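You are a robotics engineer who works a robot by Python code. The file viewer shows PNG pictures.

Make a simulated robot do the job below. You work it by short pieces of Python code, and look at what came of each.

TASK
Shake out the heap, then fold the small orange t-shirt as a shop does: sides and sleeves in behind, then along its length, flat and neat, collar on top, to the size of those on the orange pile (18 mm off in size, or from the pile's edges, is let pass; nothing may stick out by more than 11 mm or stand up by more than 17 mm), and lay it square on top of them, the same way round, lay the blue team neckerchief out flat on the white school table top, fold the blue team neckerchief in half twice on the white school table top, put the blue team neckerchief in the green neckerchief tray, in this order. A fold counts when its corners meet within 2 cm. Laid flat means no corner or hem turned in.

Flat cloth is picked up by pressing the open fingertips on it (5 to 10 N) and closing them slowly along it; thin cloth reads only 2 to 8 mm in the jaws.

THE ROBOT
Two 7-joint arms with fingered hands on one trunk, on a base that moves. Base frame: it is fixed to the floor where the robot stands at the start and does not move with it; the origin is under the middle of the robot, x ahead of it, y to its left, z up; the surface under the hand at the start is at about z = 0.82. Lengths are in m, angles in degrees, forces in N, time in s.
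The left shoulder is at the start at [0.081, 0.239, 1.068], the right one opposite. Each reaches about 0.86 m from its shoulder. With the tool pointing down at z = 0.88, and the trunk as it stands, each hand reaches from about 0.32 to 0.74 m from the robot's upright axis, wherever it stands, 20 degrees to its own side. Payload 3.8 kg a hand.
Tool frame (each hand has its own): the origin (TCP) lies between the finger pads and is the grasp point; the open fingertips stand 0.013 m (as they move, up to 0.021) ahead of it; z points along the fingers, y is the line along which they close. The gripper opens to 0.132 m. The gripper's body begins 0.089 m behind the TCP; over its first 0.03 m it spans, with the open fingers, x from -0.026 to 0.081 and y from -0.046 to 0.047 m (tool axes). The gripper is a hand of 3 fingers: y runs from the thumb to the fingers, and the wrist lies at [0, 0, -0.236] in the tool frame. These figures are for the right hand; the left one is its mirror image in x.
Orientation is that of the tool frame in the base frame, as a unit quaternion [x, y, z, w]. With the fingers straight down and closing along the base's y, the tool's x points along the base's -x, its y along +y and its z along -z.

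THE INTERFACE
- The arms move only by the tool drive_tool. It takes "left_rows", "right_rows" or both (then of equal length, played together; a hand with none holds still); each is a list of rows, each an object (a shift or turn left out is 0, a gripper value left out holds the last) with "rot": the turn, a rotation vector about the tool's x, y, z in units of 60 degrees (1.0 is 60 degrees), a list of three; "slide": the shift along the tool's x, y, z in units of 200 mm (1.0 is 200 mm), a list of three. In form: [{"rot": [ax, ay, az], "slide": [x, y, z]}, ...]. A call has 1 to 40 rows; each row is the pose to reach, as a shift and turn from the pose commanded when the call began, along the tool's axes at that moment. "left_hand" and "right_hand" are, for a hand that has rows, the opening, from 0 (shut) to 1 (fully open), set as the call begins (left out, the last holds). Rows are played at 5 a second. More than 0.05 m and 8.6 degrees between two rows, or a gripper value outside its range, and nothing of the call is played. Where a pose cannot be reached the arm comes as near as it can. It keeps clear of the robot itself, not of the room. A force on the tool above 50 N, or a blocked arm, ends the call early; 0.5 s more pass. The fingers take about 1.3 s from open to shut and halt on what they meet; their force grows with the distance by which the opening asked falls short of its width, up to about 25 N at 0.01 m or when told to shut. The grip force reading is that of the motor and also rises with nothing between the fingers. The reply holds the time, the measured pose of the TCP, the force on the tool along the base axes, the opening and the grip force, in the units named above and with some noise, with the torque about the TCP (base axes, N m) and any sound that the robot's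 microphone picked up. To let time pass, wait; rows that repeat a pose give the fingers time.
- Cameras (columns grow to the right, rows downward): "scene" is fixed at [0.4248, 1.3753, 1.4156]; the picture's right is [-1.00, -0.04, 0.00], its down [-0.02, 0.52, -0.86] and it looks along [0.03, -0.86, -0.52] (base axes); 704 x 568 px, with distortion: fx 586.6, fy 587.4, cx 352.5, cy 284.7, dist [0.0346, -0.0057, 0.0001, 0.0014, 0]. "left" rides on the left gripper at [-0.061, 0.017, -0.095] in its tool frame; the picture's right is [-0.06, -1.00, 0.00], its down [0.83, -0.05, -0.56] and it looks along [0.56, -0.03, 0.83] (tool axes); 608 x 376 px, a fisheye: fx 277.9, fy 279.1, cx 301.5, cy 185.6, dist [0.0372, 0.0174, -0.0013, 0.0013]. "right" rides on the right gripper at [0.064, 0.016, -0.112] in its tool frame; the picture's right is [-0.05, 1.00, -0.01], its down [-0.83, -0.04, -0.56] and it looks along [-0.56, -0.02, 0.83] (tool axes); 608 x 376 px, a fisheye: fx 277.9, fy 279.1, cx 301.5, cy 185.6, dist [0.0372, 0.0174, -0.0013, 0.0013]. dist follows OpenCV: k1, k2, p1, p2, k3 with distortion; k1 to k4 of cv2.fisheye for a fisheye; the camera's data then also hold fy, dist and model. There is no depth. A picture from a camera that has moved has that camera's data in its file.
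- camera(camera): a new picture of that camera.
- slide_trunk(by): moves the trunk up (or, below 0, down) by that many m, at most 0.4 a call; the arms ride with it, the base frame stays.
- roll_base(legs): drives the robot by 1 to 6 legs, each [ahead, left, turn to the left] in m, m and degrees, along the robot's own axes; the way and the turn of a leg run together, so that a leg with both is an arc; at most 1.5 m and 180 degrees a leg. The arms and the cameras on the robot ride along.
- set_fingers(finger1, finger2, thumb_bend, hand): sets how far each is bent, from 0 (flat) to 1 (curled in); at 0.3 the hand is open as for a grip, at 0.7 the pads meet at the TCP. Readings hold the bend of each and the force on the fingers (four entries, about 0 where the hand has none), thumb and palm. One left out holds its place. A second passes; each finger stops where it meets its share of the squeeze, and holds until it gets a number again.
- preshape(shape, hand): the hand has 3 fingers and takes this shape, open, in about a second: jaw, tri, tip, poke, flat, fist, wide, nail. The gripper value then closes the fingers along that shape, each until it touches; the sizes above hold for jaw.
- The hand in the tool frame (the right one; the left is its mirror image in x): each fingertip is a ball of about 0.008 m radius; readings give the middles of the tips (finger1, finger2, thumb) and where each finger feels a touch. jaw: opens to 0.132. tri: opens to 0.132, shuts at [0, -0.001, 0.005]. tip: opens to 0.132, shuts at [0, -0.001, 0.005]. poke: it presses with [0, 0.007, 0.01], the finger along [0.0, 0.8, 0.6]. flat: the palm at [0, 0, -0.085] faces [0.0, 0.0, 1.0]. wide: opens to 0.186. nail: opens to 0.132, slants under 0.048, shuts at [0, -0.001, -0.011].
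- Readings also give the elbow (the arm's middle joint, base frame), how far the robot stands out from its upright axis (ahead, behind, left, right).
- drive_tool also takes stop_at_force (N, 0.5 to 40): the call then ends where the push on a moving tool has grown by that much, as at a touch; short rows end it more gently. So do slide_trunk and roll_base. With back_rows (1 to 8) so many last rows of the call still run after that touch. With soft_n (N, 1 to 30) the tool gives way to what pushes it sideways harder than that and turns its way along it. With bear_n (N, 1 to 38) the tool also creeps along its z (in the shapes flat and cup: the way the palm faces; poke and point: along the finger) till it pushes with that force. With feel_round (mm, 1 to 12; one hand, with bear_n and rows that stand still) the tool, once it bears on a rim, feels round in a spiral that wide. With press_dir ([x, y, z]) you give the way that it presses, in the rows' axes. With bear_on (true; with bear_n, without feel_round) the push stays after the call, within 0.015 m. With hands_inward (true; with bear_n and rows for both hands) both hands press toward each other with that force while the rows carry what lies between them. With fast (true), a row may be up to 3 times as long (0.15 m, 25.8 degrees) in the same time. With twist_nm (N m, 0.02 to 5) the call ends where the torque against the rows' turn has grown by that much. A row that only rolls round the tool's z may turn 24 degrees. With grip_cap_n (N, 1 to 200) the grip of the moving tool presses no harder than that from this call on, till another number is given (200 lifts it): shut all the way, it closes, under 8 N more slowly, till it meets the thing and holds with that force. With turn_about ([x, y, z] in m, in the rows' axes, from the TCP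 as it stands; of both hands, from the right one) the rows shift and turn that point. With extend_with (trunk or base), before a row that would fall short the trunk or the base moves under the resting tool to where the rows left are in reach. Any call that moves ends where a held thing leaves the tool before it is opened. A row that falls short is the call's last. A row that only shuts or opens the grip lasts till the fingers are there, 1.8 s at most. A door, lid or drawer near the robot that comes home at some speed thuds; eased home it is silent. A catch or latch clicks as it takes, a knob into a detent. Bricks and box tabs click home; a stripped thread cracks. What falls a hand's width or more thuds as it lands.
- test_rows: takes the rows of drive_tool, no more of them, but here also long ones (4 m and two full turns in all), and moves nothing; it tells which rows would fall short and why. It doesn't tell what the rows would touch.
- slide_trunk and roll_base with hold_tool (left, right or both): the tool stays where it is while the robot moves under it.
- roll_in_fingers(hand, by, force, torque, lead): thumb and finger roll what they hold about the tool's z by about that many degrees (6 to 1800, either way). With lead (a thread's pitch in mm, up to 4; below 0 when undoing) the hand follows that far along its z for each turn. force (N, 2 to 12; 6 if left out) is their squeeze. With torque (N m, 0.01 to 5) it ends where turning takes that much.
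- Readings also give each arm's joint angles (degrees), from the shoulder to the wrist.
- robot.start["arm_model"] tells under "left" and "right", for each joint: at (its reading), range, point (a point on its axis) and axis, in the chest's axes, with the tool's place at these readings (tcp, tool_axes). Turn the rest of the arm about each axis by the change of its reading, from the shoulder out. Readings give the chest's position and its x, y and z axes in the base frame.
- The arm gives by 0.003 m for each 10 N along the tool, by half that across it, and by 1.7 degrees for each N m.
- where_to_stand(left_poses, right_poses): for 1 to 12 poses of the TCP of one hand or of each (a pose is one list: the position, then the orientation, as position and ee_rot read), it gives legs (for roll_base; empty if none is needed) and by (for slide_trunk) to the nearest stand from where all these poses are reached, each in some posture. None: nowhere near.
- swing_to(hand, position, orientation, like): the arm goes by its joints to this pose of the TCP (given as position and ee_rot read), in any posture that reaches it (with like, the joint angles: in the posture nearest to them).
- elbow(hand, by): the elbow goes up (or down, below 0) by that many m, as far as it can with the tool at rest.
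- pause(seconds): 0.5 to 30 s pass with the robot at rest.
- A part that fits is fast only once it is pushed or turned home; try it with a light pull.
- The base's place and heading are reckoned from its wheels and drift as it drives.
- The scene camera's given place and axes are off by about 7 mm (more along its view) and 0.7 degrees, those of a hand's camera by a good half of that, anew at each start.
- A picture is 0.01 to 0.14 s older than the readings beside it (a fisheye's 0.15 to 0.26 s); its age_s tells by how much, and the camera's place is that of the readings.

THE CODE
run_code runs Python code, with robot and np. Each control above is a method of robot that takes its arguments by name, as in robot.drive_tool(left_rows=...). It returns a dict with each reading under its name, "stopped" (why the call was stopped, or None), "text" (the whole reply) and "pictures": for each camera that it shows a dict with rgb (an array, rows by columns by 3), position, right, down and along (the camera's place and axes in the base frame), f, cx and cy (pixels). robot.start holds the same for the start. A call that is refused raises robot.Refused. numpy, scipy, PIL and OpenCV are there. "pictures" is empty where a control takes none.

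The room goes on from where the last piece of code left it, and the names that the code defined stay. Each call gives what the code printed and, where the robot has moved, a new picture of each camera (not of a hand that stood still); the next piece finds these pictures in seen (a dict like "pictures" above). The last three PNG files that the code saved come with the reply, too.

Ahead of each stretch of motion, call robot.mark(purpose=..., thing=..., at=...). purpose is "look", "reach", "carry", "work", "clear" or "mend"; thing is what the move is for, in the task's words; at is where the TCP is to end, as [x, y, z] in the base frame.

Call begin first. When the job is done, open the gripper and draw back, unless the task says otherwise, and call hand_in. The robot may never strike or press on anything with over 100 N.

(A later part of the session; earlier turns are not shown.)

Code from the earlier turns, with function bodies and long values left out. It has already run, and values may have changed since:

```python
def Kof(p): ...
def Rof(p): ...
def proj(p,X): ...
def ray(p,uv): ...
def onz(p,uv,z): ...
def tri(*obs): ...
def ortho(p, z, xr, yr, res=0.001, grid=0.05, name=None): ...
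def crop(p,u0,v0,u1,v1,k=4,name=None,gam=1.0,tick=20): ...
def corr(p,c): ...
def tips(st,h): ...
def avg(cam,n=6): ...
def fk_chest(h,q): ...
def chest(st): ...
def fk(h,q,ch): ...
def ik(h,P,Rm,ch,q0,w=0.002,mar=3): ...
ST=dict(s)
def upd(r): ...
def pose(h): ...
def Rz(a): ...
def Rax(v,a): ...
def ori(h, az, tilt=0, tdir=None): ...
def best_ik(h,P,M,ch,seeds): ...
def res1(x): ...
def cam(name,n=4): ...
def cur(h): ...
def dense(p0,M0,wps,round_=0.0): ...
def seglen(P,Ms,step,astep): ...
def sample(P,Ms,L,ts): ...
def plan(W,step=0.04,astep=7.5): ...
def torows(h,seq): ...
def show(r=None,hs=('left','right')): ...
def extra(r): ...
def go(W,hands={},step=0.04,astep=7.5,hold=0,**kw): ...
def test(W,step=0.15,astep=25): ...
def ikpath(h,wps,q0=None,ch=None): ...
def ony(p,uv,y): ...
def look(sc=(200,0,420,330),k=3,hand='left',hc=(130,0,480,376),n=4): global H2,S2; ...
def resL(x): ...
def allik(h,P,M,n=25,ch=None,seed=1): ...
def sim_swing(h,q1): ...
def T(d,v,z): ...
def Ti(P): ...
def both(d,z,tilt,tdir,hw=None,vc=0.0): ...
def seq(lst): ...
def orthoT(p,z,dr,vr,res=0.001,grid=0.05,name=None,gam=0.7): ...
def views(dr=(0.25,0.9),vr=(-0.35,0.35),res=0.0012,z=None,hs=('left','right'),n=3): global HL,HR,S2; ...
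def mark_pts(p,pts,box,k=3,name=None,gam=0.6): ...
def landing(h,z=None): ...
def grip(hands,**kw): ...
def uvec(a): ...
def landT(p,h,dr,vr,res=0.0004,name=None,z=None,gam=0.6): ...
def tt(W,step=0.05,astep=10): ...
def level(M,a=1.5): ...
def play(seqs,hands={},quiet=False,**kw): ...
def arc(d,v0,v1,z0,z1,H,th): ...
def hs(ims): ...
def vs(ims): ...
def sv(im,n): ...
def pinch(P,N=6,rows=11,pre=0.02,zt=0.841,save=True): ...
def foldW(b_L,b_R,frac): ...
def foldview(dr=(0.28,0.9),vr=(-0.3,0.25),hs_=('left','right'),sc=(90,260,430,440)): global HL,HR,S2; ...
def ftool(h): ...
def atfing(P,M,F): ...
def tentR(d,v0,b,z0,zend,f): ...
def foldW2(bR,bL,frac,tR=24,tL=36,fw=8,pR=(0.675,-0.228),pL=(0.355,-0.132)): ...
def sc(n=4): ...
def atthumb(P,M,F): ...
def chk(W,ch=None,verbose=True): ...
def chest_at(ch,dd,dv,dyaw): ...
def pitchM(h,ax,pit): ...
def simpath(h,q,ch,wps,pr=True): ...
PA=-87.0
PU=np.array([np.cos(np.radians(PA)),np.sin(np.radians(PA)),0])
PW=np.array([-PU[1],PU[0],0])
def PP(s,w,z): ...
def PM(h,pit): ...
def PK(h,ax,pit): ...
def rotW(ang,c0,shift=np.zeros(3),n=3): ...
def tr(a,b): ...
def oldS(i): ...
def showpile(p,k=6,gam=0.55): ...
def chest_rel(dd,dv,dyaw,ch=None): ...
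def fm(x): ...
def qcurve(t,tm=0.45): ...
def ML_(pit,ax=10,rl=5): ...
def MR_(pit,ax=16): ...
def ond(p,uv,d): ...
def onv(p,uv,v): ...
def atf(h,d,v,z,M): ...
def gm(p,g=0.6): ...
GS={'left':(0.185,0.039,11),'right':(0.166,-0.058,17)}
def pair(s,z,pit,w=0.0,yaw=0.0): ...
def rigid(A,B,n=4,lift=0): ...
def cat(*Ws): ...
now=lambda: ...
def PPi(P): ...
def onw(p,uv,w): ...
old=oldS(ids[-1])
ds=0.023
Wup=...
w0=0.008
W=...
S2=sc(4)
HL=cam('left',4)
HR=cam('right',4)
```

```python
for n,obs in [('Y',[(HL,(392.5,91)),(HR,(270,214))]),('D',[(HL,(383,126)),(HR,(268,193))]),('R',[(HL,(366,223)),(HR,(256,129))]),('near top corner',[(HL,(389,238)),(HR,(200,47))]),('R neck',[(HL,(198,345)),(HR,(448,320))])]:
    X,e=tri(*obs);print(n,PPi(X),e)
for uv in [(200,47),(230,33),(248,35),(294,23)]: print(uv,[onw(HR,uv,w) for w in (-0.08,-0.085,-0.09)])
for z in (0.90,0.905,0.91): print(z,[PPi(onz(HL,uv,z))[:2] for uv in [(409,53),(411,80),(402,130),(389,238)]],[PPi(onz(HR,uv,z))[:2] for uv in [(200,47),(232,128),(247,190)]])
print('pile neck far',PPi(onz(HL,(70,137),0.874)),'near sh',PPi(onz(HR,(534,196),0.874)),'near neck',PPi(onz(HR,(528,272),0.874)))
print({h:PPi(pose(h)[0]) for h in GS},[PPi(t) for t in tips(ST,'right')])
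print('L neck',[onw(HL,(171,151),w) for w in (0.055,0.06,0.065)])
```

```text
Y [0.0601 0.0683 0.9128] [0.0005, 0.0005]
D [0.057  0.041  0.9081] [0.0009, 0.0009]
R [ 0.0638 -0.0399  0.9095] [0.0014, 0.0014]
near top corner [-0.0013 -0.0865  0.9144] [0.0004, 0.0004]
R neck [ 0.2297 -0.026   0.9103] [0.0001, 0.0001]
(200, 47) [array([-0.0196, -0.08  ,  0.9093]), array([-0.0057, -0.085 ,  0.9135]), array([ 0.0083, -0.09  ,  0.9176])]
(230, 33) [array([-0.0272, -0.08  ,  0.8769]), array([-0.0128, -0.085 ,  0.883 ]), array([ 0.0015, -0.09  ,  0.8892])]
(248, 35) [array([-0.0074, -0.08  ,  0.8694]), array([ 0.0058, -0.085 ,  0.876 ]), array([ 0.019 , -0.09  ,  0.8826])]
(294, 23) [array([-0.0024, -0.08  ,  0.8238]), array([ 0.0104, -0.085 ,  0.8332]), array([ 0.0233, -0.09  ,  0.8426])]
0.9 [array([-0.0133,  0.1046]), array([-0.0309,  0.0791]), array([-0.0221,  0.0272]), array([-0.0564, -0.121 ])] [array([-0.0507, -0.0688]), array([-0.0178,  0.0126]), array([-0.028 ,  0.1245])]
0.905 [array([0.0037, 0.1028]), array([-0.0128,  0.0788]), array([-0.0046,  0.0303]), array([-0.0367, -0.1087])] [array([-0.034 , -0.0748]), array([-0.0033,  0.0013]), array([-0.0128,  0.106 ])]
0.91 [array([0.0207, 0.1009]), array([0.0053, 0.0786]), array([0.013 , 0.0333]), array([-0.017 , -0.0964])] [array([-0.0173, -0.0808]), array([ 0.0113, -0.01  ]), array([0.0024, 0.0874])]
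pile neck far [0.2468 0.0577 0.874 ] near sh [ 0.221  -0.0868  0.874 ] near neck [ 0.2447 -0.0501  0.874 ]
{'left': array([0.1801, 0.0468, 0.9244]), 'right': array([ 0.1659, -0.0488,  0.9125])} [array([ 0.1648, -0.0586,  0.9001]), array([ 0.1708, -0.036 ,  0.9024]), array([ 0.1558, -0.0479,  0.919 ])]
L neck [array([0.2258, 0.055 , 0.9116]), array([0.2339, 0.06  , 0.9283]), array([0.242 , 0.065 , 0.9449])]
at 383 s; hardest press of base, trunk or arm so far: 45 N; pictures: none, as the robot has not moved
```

```python
W=cat(pair(0.179,0.912,53,w0),pair(0.184,0.906,52,w0))
if chk(W,verbose=False): r=go(W,step=0.003,astep=4)
HLp,HRp=HL,HR
S2=sc(4);HL=cam('left',4);HR=cam('right',4)
sv(vs([crop(HRp,180,10,400,140,5,None,0.5,10),crop(HR,180,10,400,140,5,None,0.5,10)]),'a.png');sv(vs([crop(HL,0,0,608,376,2,None,0.5,50),crop(HR,0,0,608,376,2,None,0.5,50)]),'b.png')
```

```text
> left joints allow a turn about the tool's z of: [260.0, -160.0]
  > right joints allow a turn about the tool's z of: [180.0, -160.0]
  > hardest press of base, trunk or arm so far: 45 N
  > stops so far: 1
left [0.6514 0.2096 0.9119] z [ 0.23 -0.77 -0.6 ] y [-0.03  0.61 -0.79] w 0.0019 gf 19.7 F [-0.7, -0.3, -0.3] q [123.4, 65.0, -98.8, 114.2, -113.4, 20.4, 28.4]
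right [0.5544 0.1891 0.9022] z [ 0.33 -0.74 -0.59] y [-0.04  0.61 -0.79] w 0.0017 gf 20.1 F [1.7, -0.4, 5.3] q [147.9, 20.1, -112.9, 105.7, 92.2, -98.6, -8.9]
at 385 s; hardest press of base, trunk or arm so far: 45 N; pictures: scene, right, left, a.png, b.png
```

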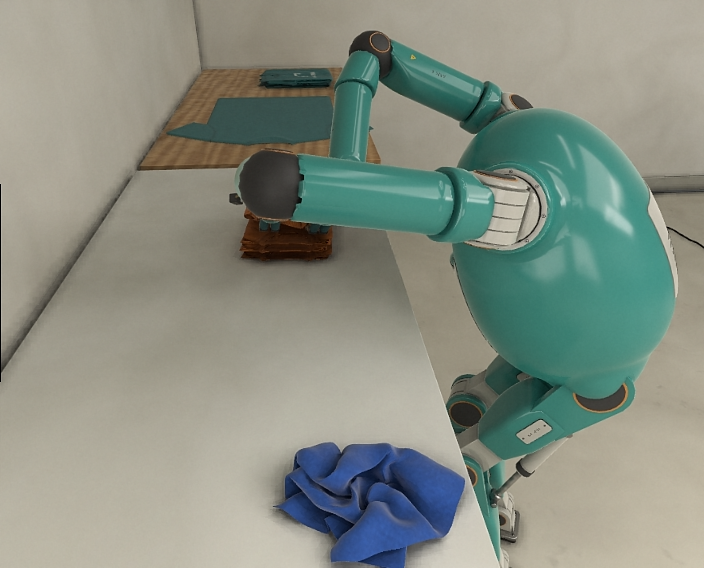

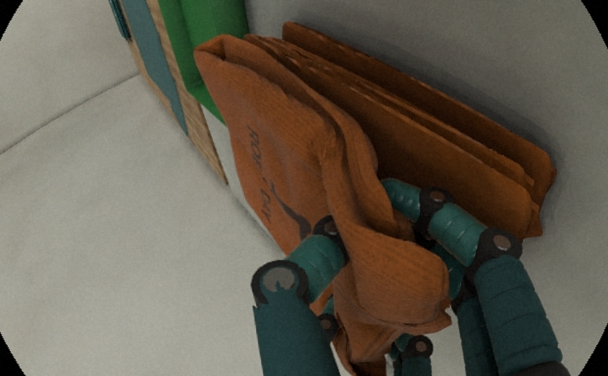

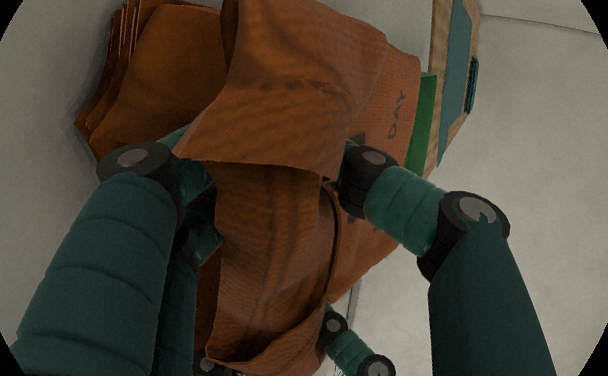

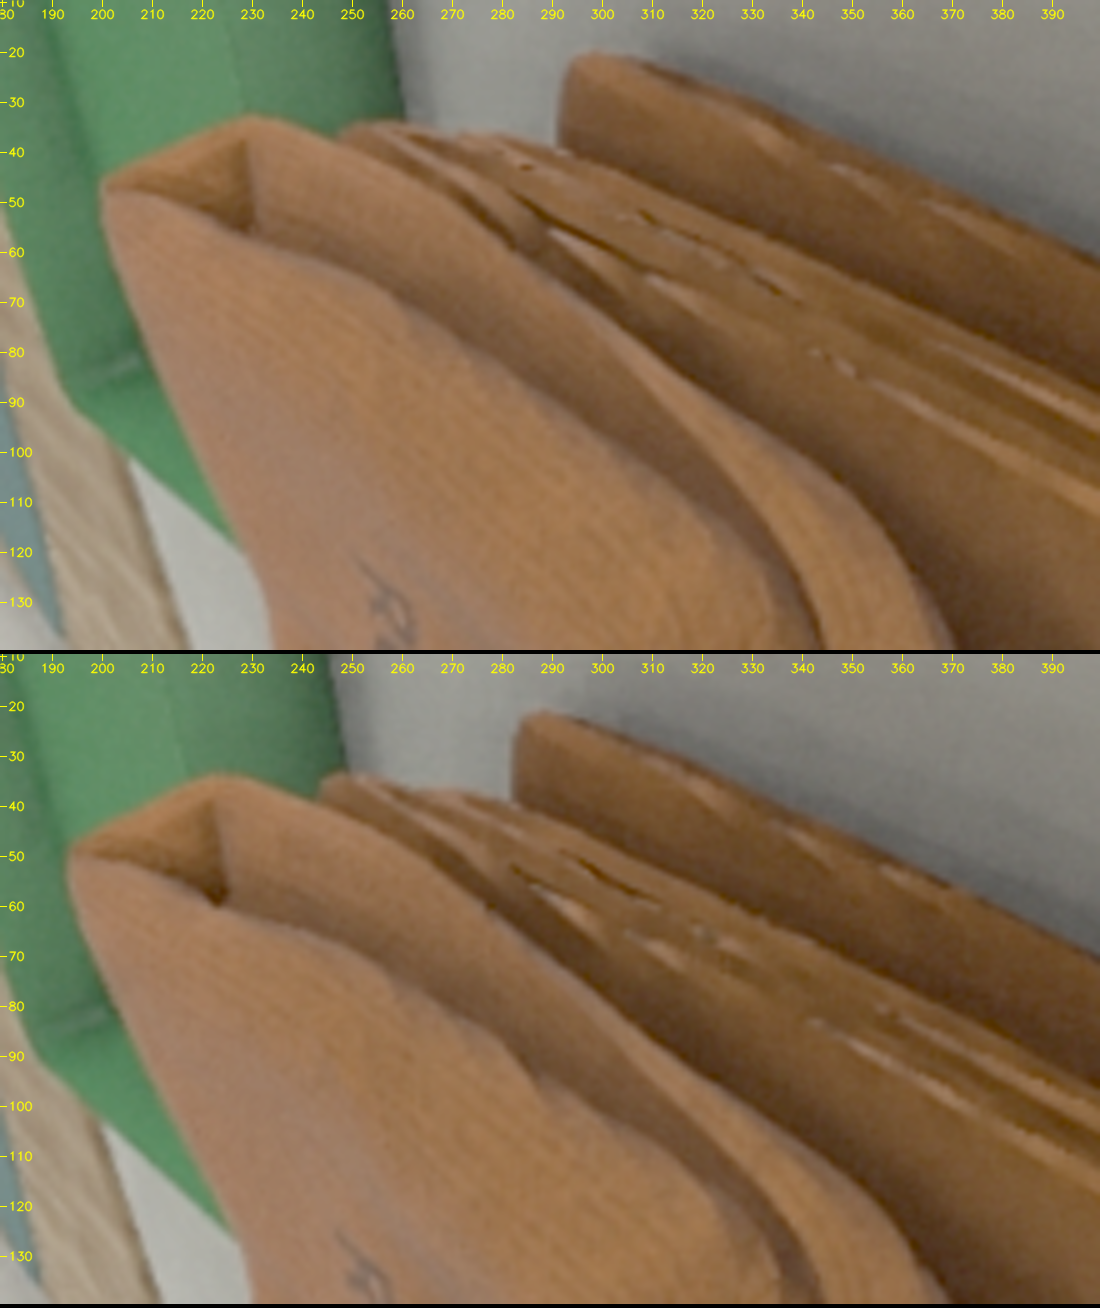

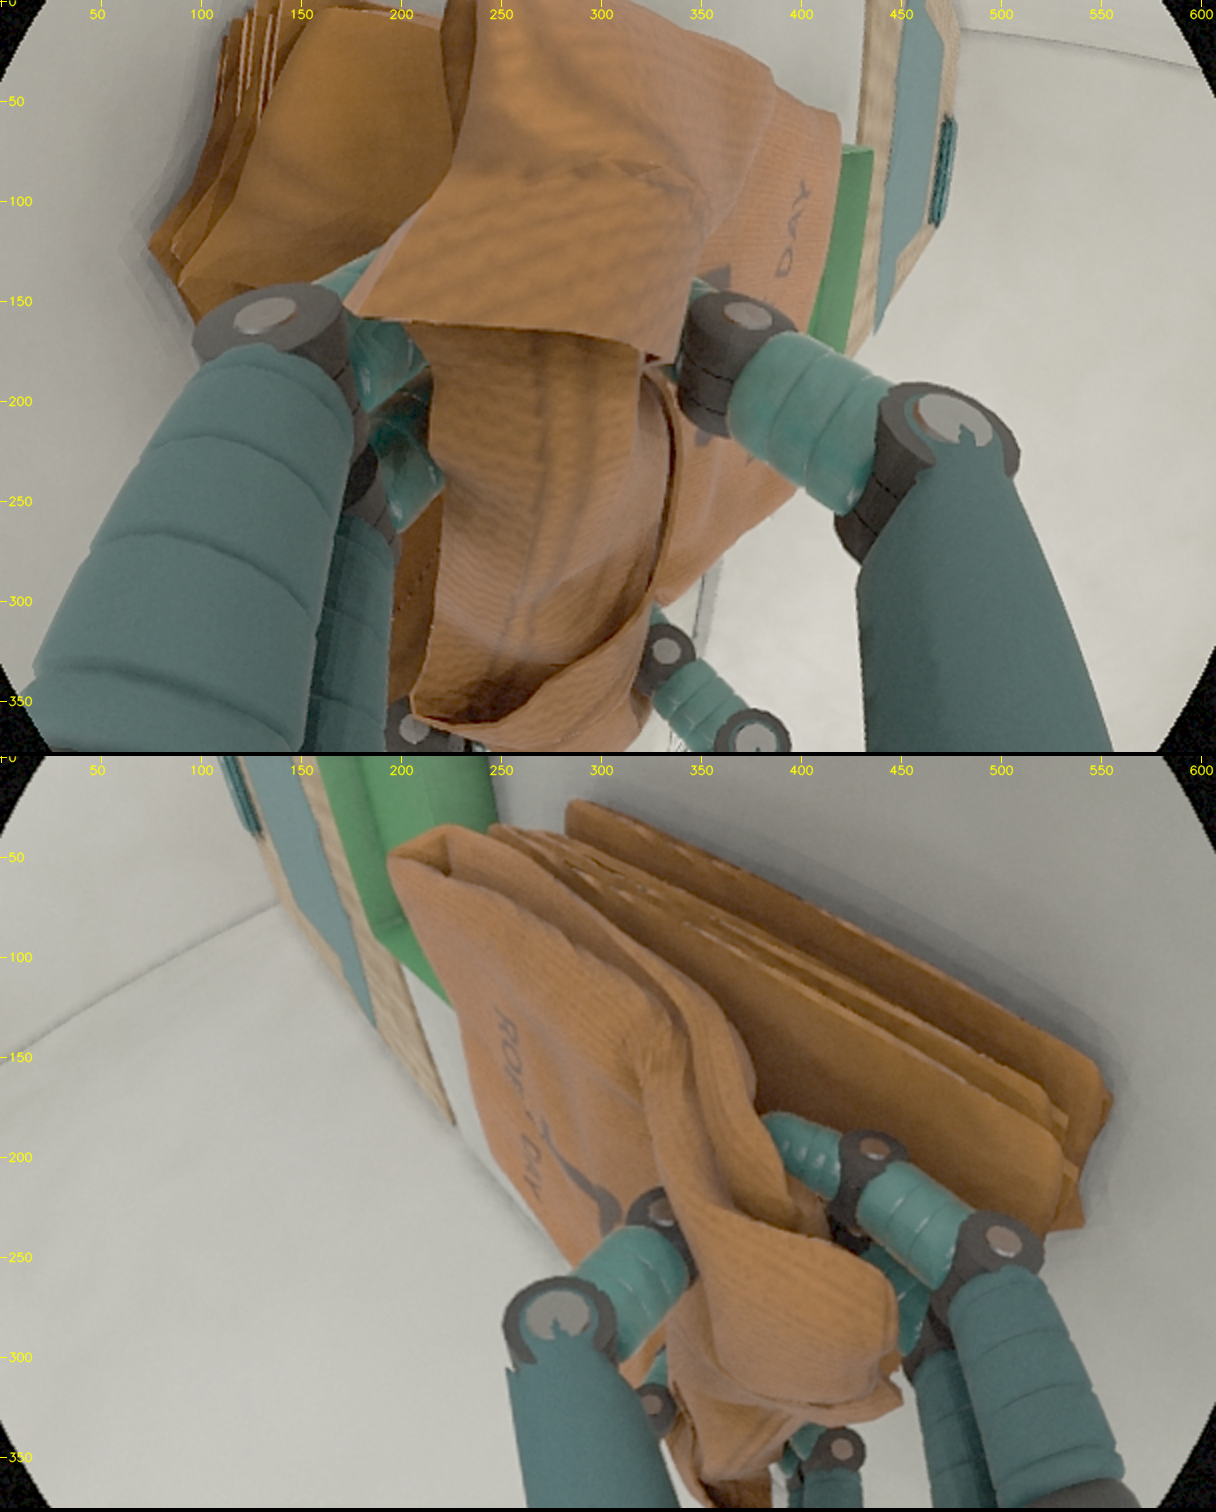

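```python
print('pile neck far',PPi(onz(HL,(89,141),0.874)),'lower',PPi(onz(HL,(74,122),0.835)),'prev lower',PPi(onz(HLp,(53,120),0.835)),'near sh',PPi(onz(HR,(531,207),0.874)))
for uv in [(193,49),(223,34),(244,36),(285,23)]: print(uv,[onw(HR,uv,w) for w in (-0.085,-0.0875,-0.09)])
for n,obs in [('Y',[(HL,(401,96)),(HR,(267,216))]),('R',[(HL,(374,229)),(HR,(252,132))]),('near top corner',[(HL,(397,245)),(HR,(193,49))])]:
    X,e=tri(*obs);print(n,PPi(X),e)
sv(vs([crop(old,232,215,345,265,10,None,0.6,10),crop(S2,232,215,345,265,10,None,0.6,10)]),'a.png')
print(ST['right_finger forces'],[PPi(t) for t in tips(ST,'right')])
```

```text
pile neck far [0.2536 0.0582 0.874 ] lower [0.2523 0.0604 0.835 ] prev lower [0.2487 0.0604 0.835 ] near sh [ 0.23   -0.0915  0.874 ]
(193, 49) [array([-0.0006, -0.085 ,  0.9088]), array([ 0.0062, -0.0875,  0.9107]), array([ 0.0131, -0.09  ,  0.9126])]
(223, 34) [array([-0.01  , -0.085 ,  0.8774]), array([-0.0028, -0.0875,  0.8803]), array([ 0.0043, -0.09  ,  0.8832])]
(244, 36) [array([ 0.011 , -0.085 ,  0.8684]), array([ 0.0175, -0.0875,  0.8715]), array([ 0.024 , -0.09  ,  0.8747])]
(285, 23) [array([ 0.0099, -0.085 ,  0.8266]), array([ 0.0164, -0.0875,  0.8311]), array([ 0.0229, -0.09  ,  0.8356])]
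Y [0.0707 0.0656 0.9067] [0.0003, 0.0003]
R [ 0.0753 -0.0427  0.9043] [0.0014, 0.0014]
near top corner [ 0.0131 -0.09    0.9119] [0.0006, 0.0006]
[4.8, 0.0, 0.1, 0.0, 0.1, 0.0] [array([ 0.1742, -0.0609,  0.8913]), array([ 0.1809, -0.0373,  0.8939]), array([ 0.1659, -0.0495,  0.9087])]
at 385 s; hardest press of base, trunk or arm so far: 45 N; pictures: a.png
```

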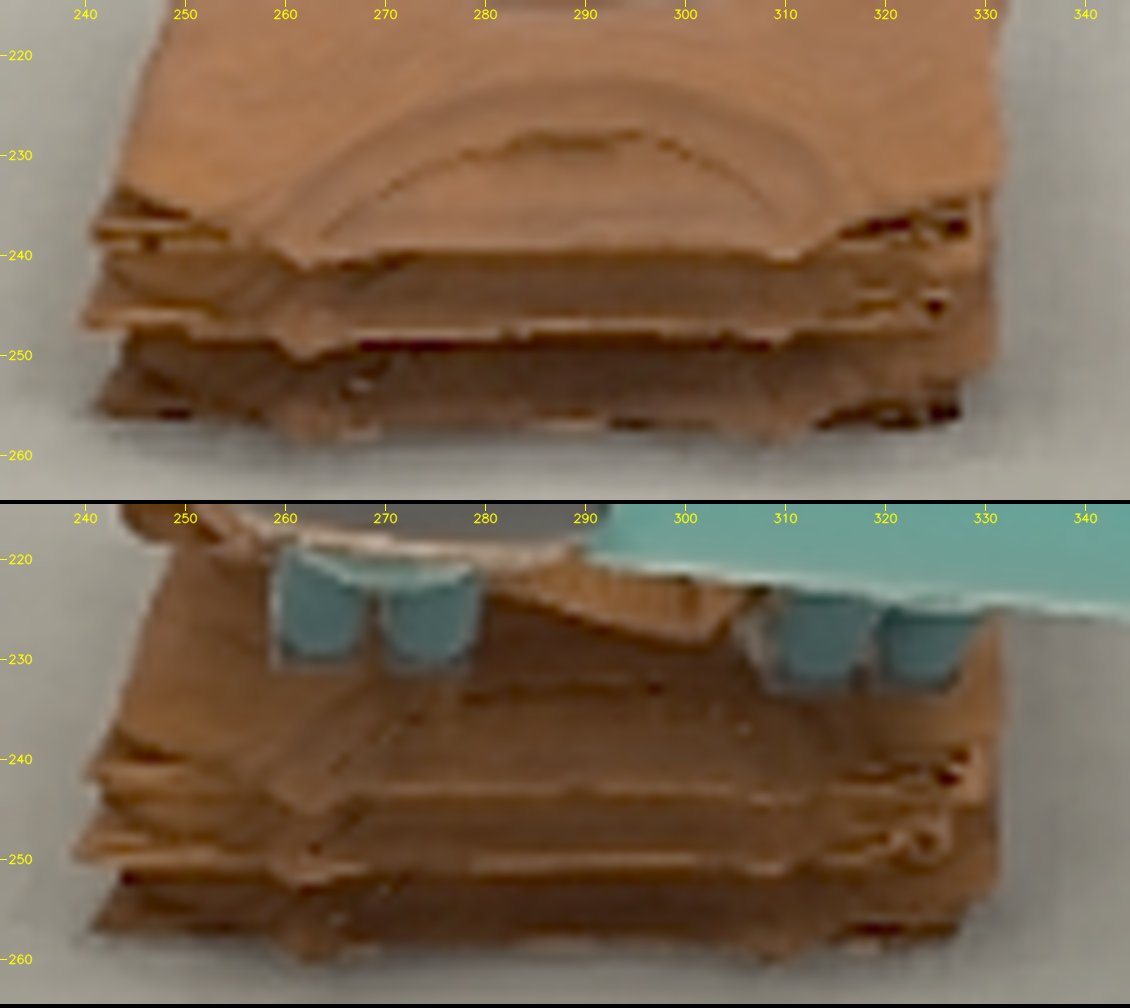

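```python
p,M=pose('right')
robot.mark(purpose='clear',thing='small orange t-shirt',at=[float(x) for x in p-0.09*PU+[0,0,0.015]])
r=go({'right':[(p+[0,0,0.012],M)]},step=0.006,grip_cap_n=200)
r=upd(robot.set_fingers(finger1=0.70,finger2=0.70,thumb_bend=0.45,hand='right'));print(ST['right_bend'],ST['right_finger forces'])
p,M=pose('right')
W={'right':[(p-0.036*PU+[0,0,0.001],M)]}
if chk(W): r=go(W,step=0.009)
S2=sc(4);HL=cam('left',4);HR=cam('right',4)
sv(vs([crop(HL,0,0,608,376,2,None,0.5,50),crop(HR,0,0,608,376,2,None,0.5,50)]),'b.png');crop(S2,232,195,345,265,10,'a.png',0.6,10)
```

```text
> right joints allow a turn about the tool's z of: [180.0, -160.0]
  > hardest press of base, trunk or arm so far: 45 N
  > stops so far: 1
right [0.5545 0.189  0.9119] z [ 0.33 -0.74 -0.59] y [-0.04  0.61 -0.79] w 0.0017 gf 11.0 F [0.8, 0.0, -0.2] q [148.7, 20.9, -112.2, 105.9, 92.8, -99.2, -9.8]
[0.7, 0.69, 0.47] [0.1, 0.0, 0.0, 0.0, 0.0, 0.0]
right ok margins [ 21.  39.  37.  43.  69.  14. 162.] q4max 101 |q6|min 101 elbow zmin 1.226 err 0.0 end [ 149.   16. -110.  101.   95. -101.  -10.]
  > right joints allow a turn about the tool's z of: [190.0, -160.0]
  > hardest press of base, trunk or arm so far: 45 N
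  > stops so far: 1
right [0.5524 0.2248 0.9134] z [ 0.33 -0.74 -0.59] y [-0.04  0.61 -0.79] w 0.0443 gf 0.0 F [-0.1, 0.0, 0.2] q [148.6, 15.8, -109.6, 100.6, 95.0, -101.4, -10.2]
at 388 s; hardest press of base, trunk or arm so far: 45 N; pictures: scene, right, b.png, a.png
```

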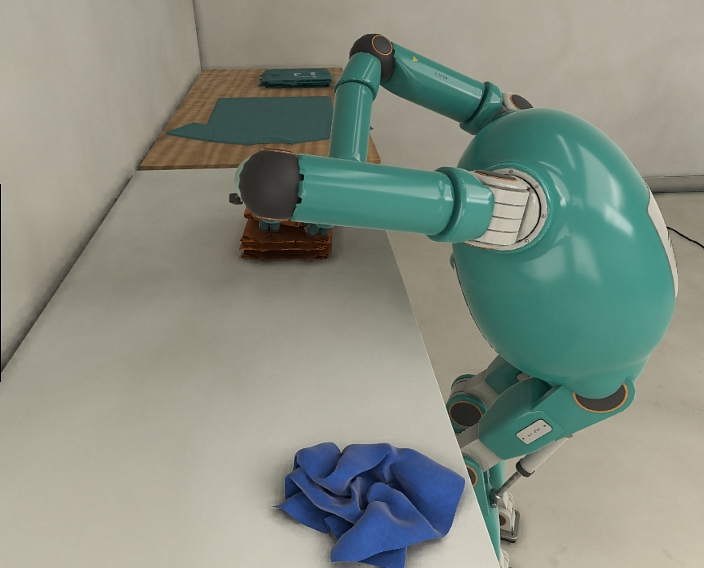

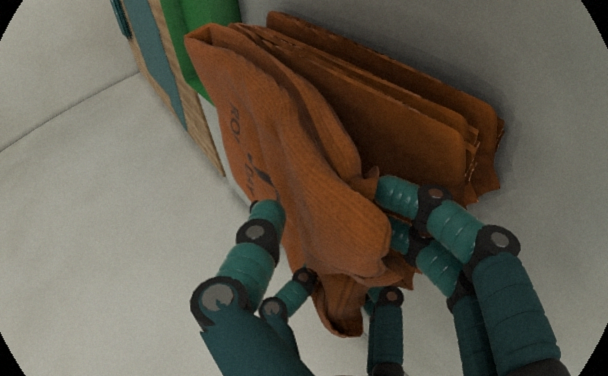

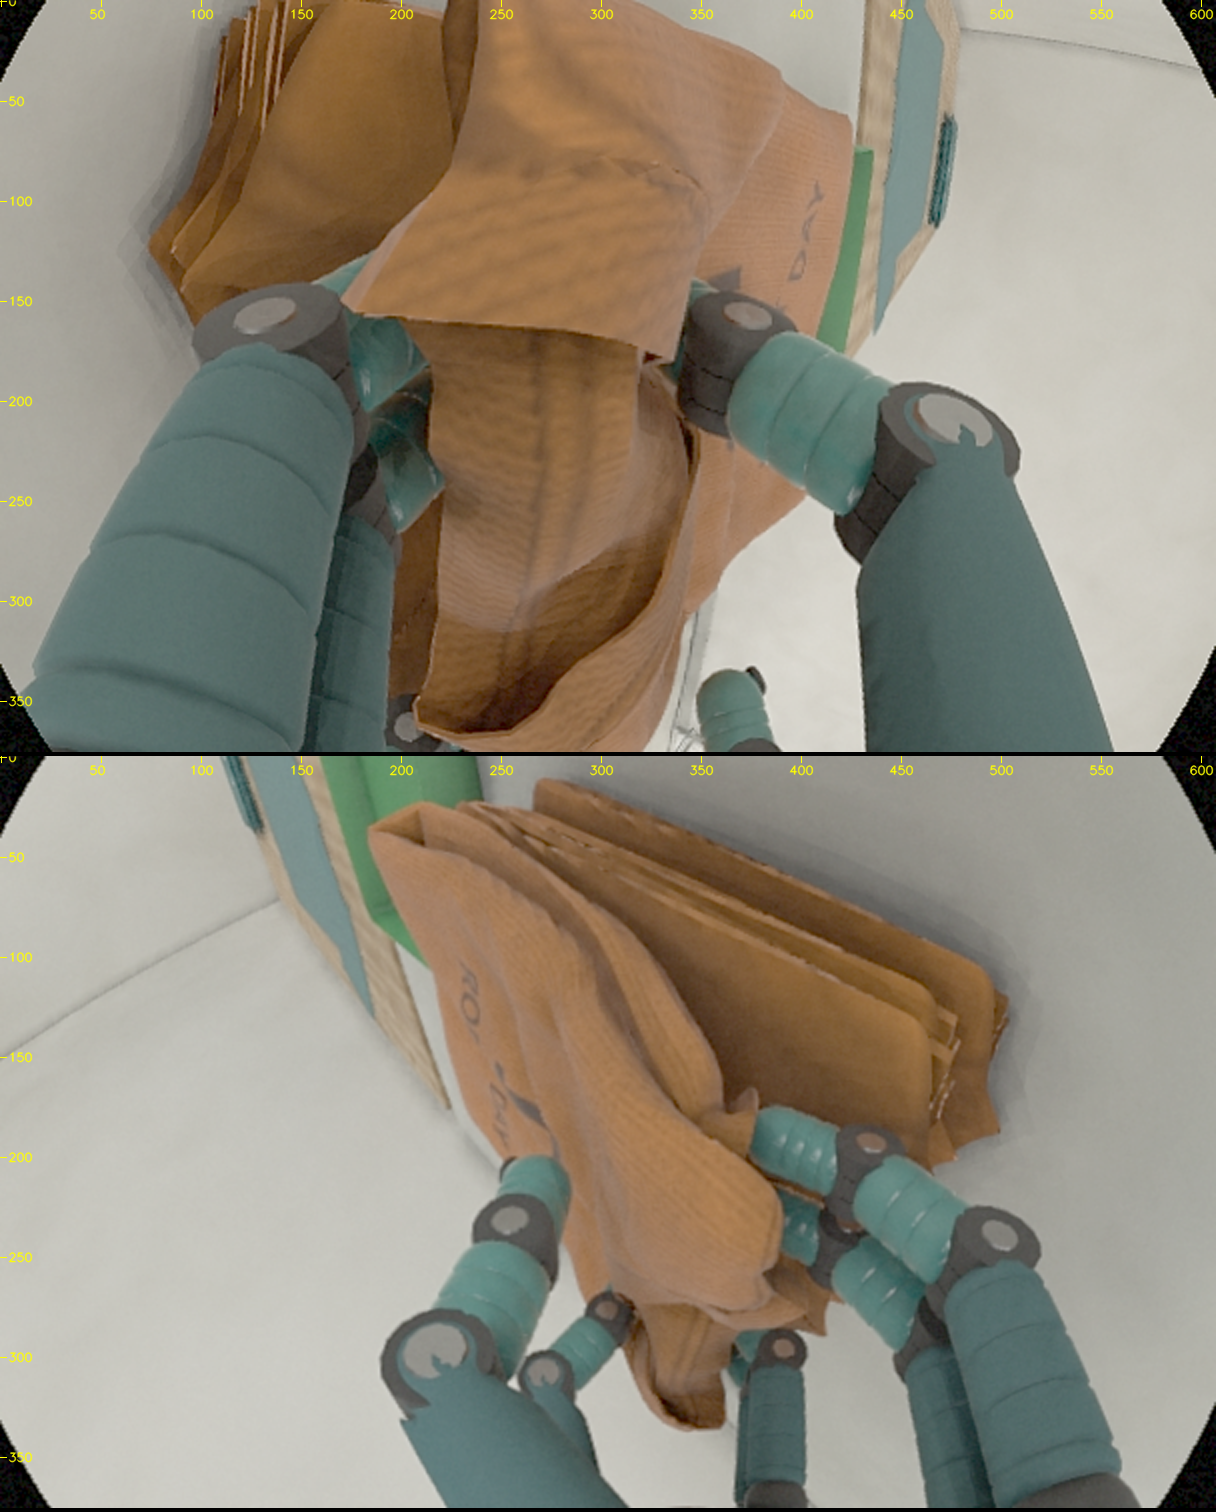

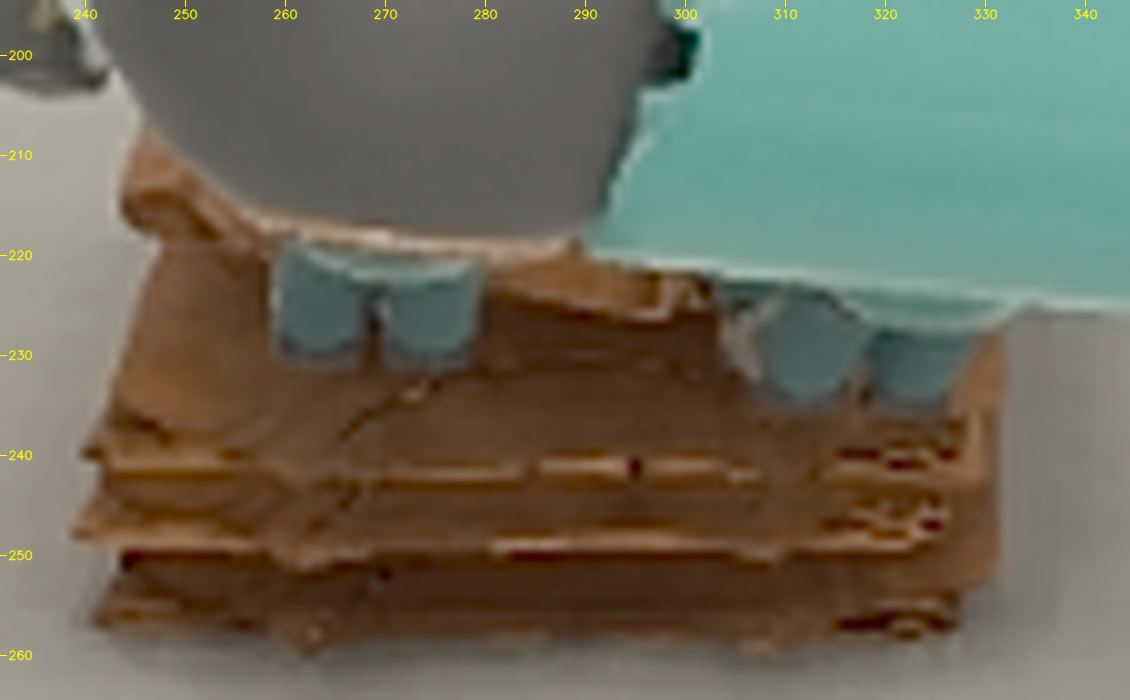

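```python
HR=cam('right',6)
crop(HR,300,130,450,300,7,'a.png',0.45,10)
for uv in [(360,170),(375,168),(376,195),(390,215),(386,240),(378,262)]: print(uv,[onw(HR,uv,w) for w in (-0.075,-0.085)])
print([PPi(t) for t in tips(ST,'right')])
```

```text
(360, 170) [array([ 0.2028, -0.075 ,  0.9119]), array([ 0.2084, -0.085 ,  0.9196])]
(375, 168) [array([ 0.2063, -0.075 ,  0.9059]), array([ 0.2114, -0.085 ,  0.9143])]
(376, 195) [array([ 0.2164, -0.075 ,  0.9167]), array([ 0.2204, -0.085 ,  0.9239])]
(390, 215) [array([ 0.2265, -0.075 ,  0.9197]), array([ 0.2294, -0.085 ,  0.9265])]
(386, 240) [array([ 0.2327, -0.075 ,  0.929 ]), array([ 0.2348, -0.085 ,  0.9348])]
(378, 262) [array([ 0.2366, -0.075 ,  0.9376]), array([ 0.2383, -0.085 ,  0.9423])]
[array([ 0.209 , -0.0609,  0.9018]), array([ 0.2155, -0.0369,  0.9045]), array([ 0.1779, -0.0487,  0.9508])]
at 388 s; hardest press of base, trunk or arm so far: 45 N; pictures: a.png
```

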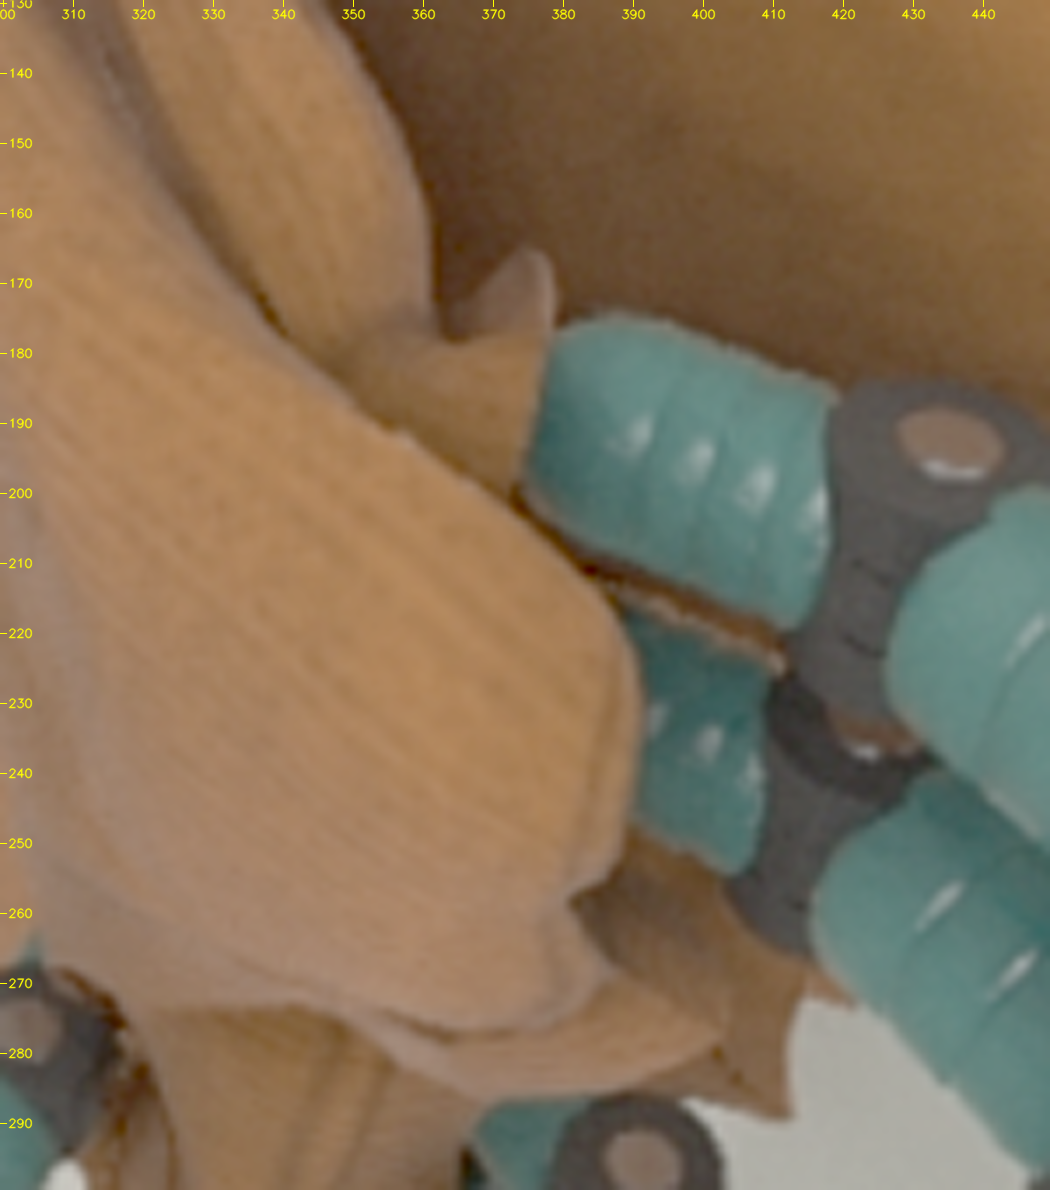

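```python
p,M=pose('right')
W={'right':[(p-0.045*PU-0.008*PW+[0,0,0.001],M),(p-0.055*PU-0.03*PW+[0,0,0.04],M),(PP(0.17,-0.10,1.02),PK('right',PA+25,35))]}
if chk(W): r=go(W,step=0.02)
S2=sc(2);HR=cam('right',4);HR_a=HR
p,M=pose('left')
robot.mark(purpose='clear',thing='small orange t-shirt',at=[float(x) for x in p-0.08*PU])
r=upd(robot.set_fingers(finger1=0.70,finger2=0.70,thumb_bend=0.45,hand='left'));print(ST['left_bend'],ST['left_finger forces'],ST['left_ft_force'])
r=go({'left':[(p-0.025*PU+[0,0,0.002],M)]},step=0.008,grip_cap_n=200)
S2=sc(4);HL=cam('left',4);HR=cam('right',4)
sv(vs([crop(HR_a,0,0,608,376,2,None,0.5,50),crop(HR,0,0,608,376,2,None,0.5,50)]),'b.png');crop(S2,232,195,345,265,10,'a.png',0.6,10)
```

```text
right ok margins [ 16.  33.  40.  28.  59.   9. 137.] q4max 116 |q6|min 101 elbow zmin 1.218 err 0.0 end [ 154.   44.  -94.  116.  105. -101.  -35.]
  > right joints allow a turn about the tool's z of: [210.0, -140.0]
  > hardest press of base, trunk or arm so far: 45 N
  > stops so far: 1
right [0.504  0.1805 1.0197] z [ 0.27 -0.5  -0.82] y [-0.38  0.73 -0.57] w 0.0441 gf 0.0 F [0.5, 0.7, 0.3] q [153.9, 44.7, -93.6, 116.9, 104.5, -101.1, -34.2]
[0.7, 0.7, 0.47] [0.1, 0.0, 0.0, 0.1, 0.0, 0.1] [0.2, 0.1, -0.4]
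  > left joints allow a turn about the tool's z of: [260.0, -160.0]
  > hardest press of base, trunk or arm so far: 45 N
  > stops so far: 1
left [0.6499 0.2345 0.9137] z [ 0.23 -0.77 -0.6 ] y [-0.03  0.61 -0.79] w 0.0447 gf 0.1 F [0.1, 0.2, 0.0] q [125.3, 69.2, -102.2, 117.0, -111.8, 17.9, 26.3]
at 393 s; hardest press of base, trunk or arm so far: 45 N; pictures: scene, right, left, b.png, a.png
```

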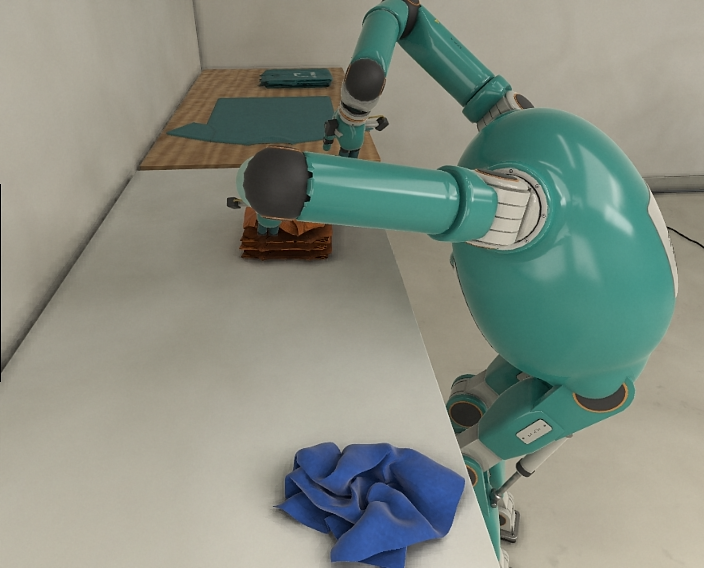

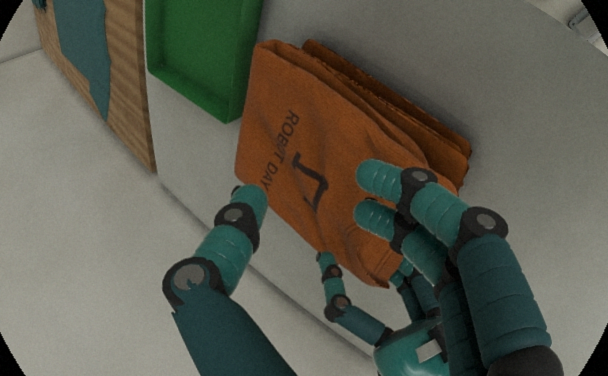

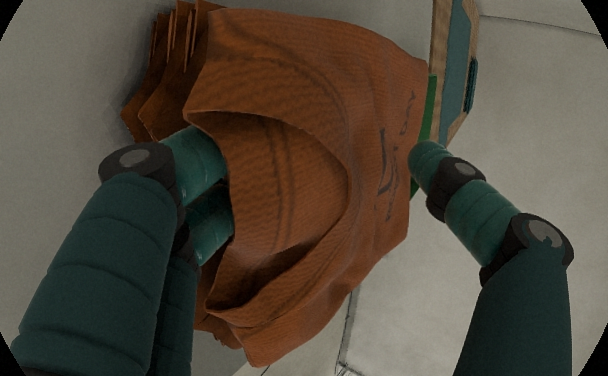

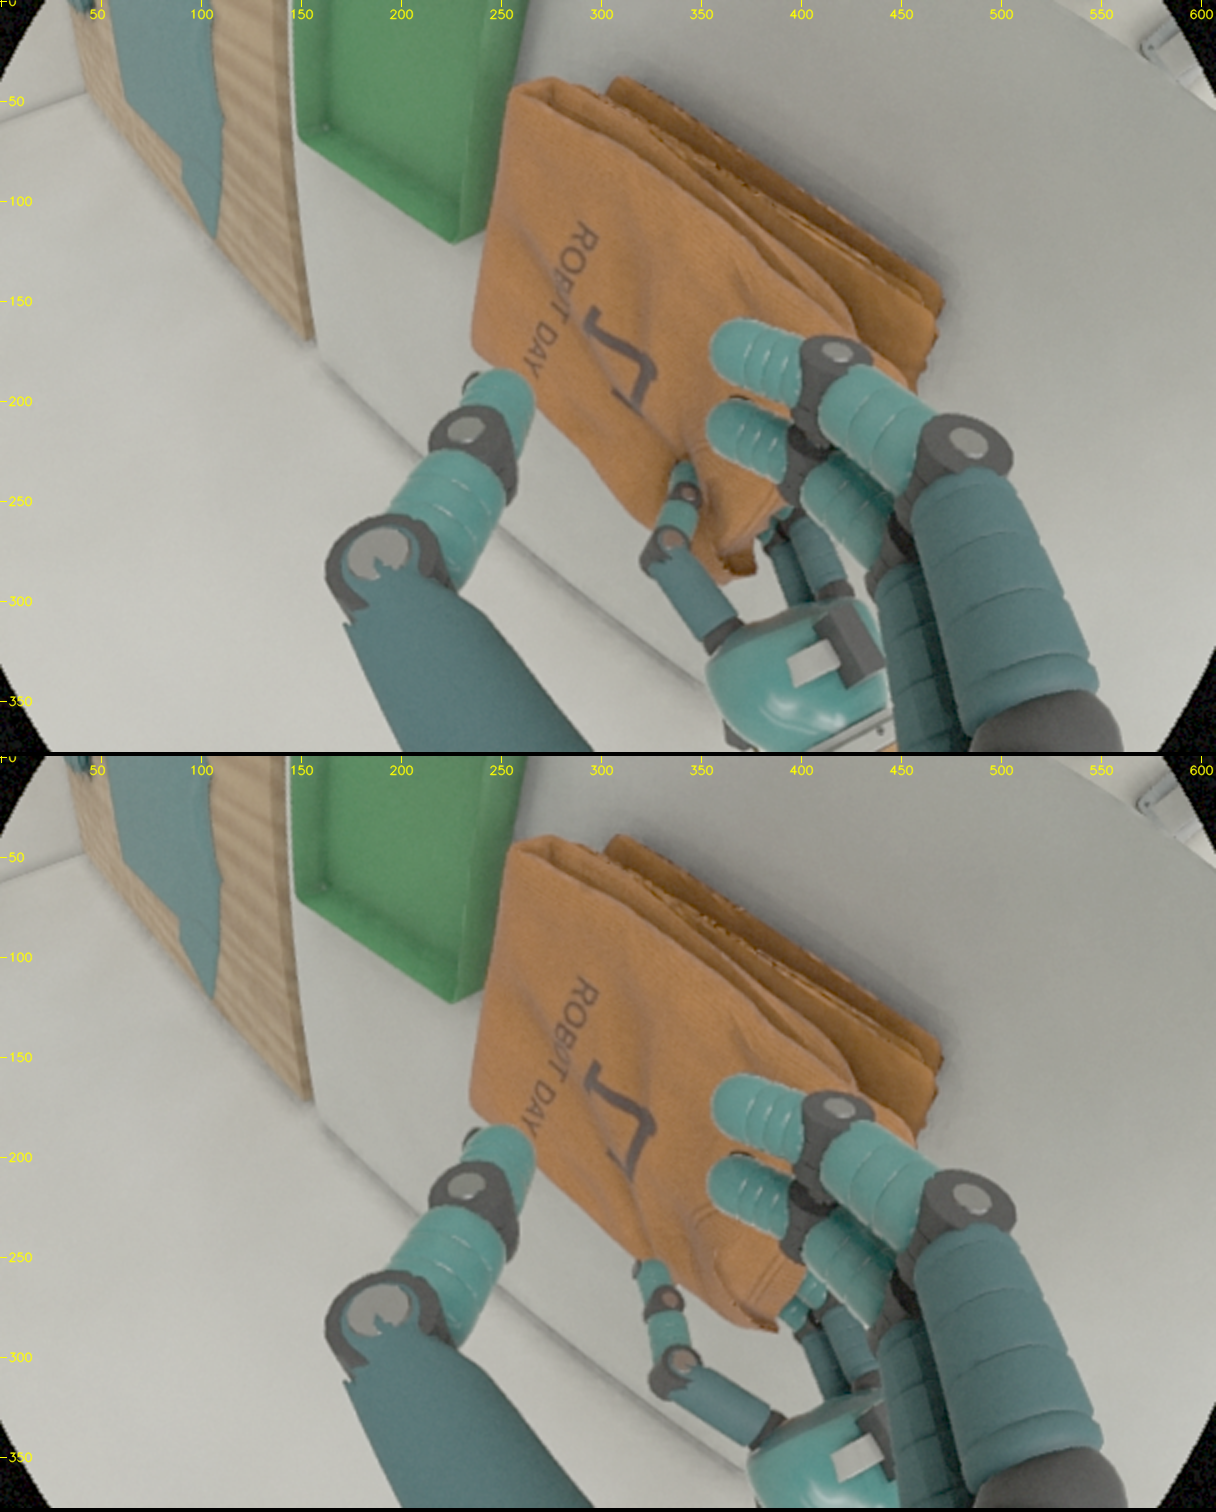

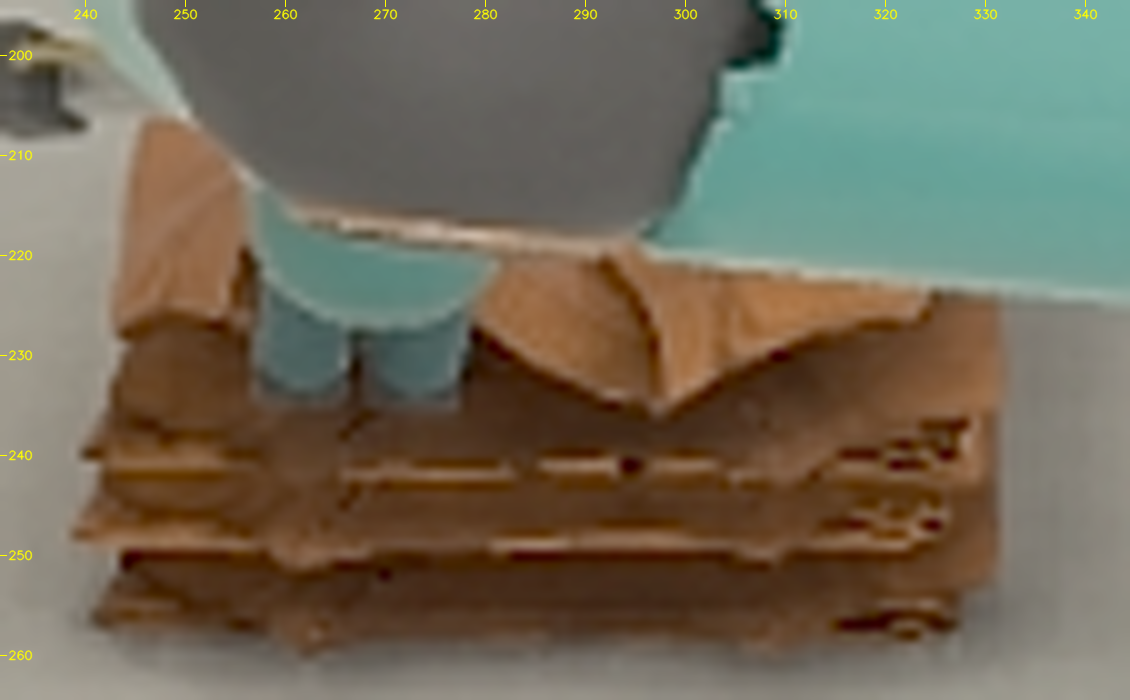

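```python
p,M=pose('left')
W={'left':[(p-0.045*PU,M),(p-0.06*PU+[0,0,0.025],M),(PP(0.24,0.05,1.04),PK('left',PA+11,20))]}
if chk(W): r=go(W,step=0.015)
S2=sc(4);HL=cam('left',4);HR=cam('right',4)
sv(vs([crop(HL,0,0,608,376,2,None,0.5,50),crop(HR,0,0,608,376,2,None,0.5,50)]),'b.png');crop(S2,232,175,345,265,10,'a.png',0.6,10)
```

```text
left ok margins [ 23.  67.  41.  22.  58.  46. 153.] q4max 122 |q6|min 15 elbow zmin 1.168 err 0.0 end [147.  58. -98.  91. -58.  69.  -3.]
  > left joints allow a turn about the tool's z of: [170.0, -190.0]
  > hardest press of base, trunk or arm so far: 45 N
  > stops so far: 1
left [0.6514 0.2578 1.0407] z [ 0.08 -0.32 -0.94] y [-0.23  0.92 -0.33] w 0.0447 gf 0.0 F [0.2, 0.3, -0.6] q [149.8, 56.8, -101.9, 90.0, -54.7, 67.4, -5.0]
at 396 s; hardest press of base, trunk or arm so far: 45 N; pictures: scene, left, b.png, a.png
```

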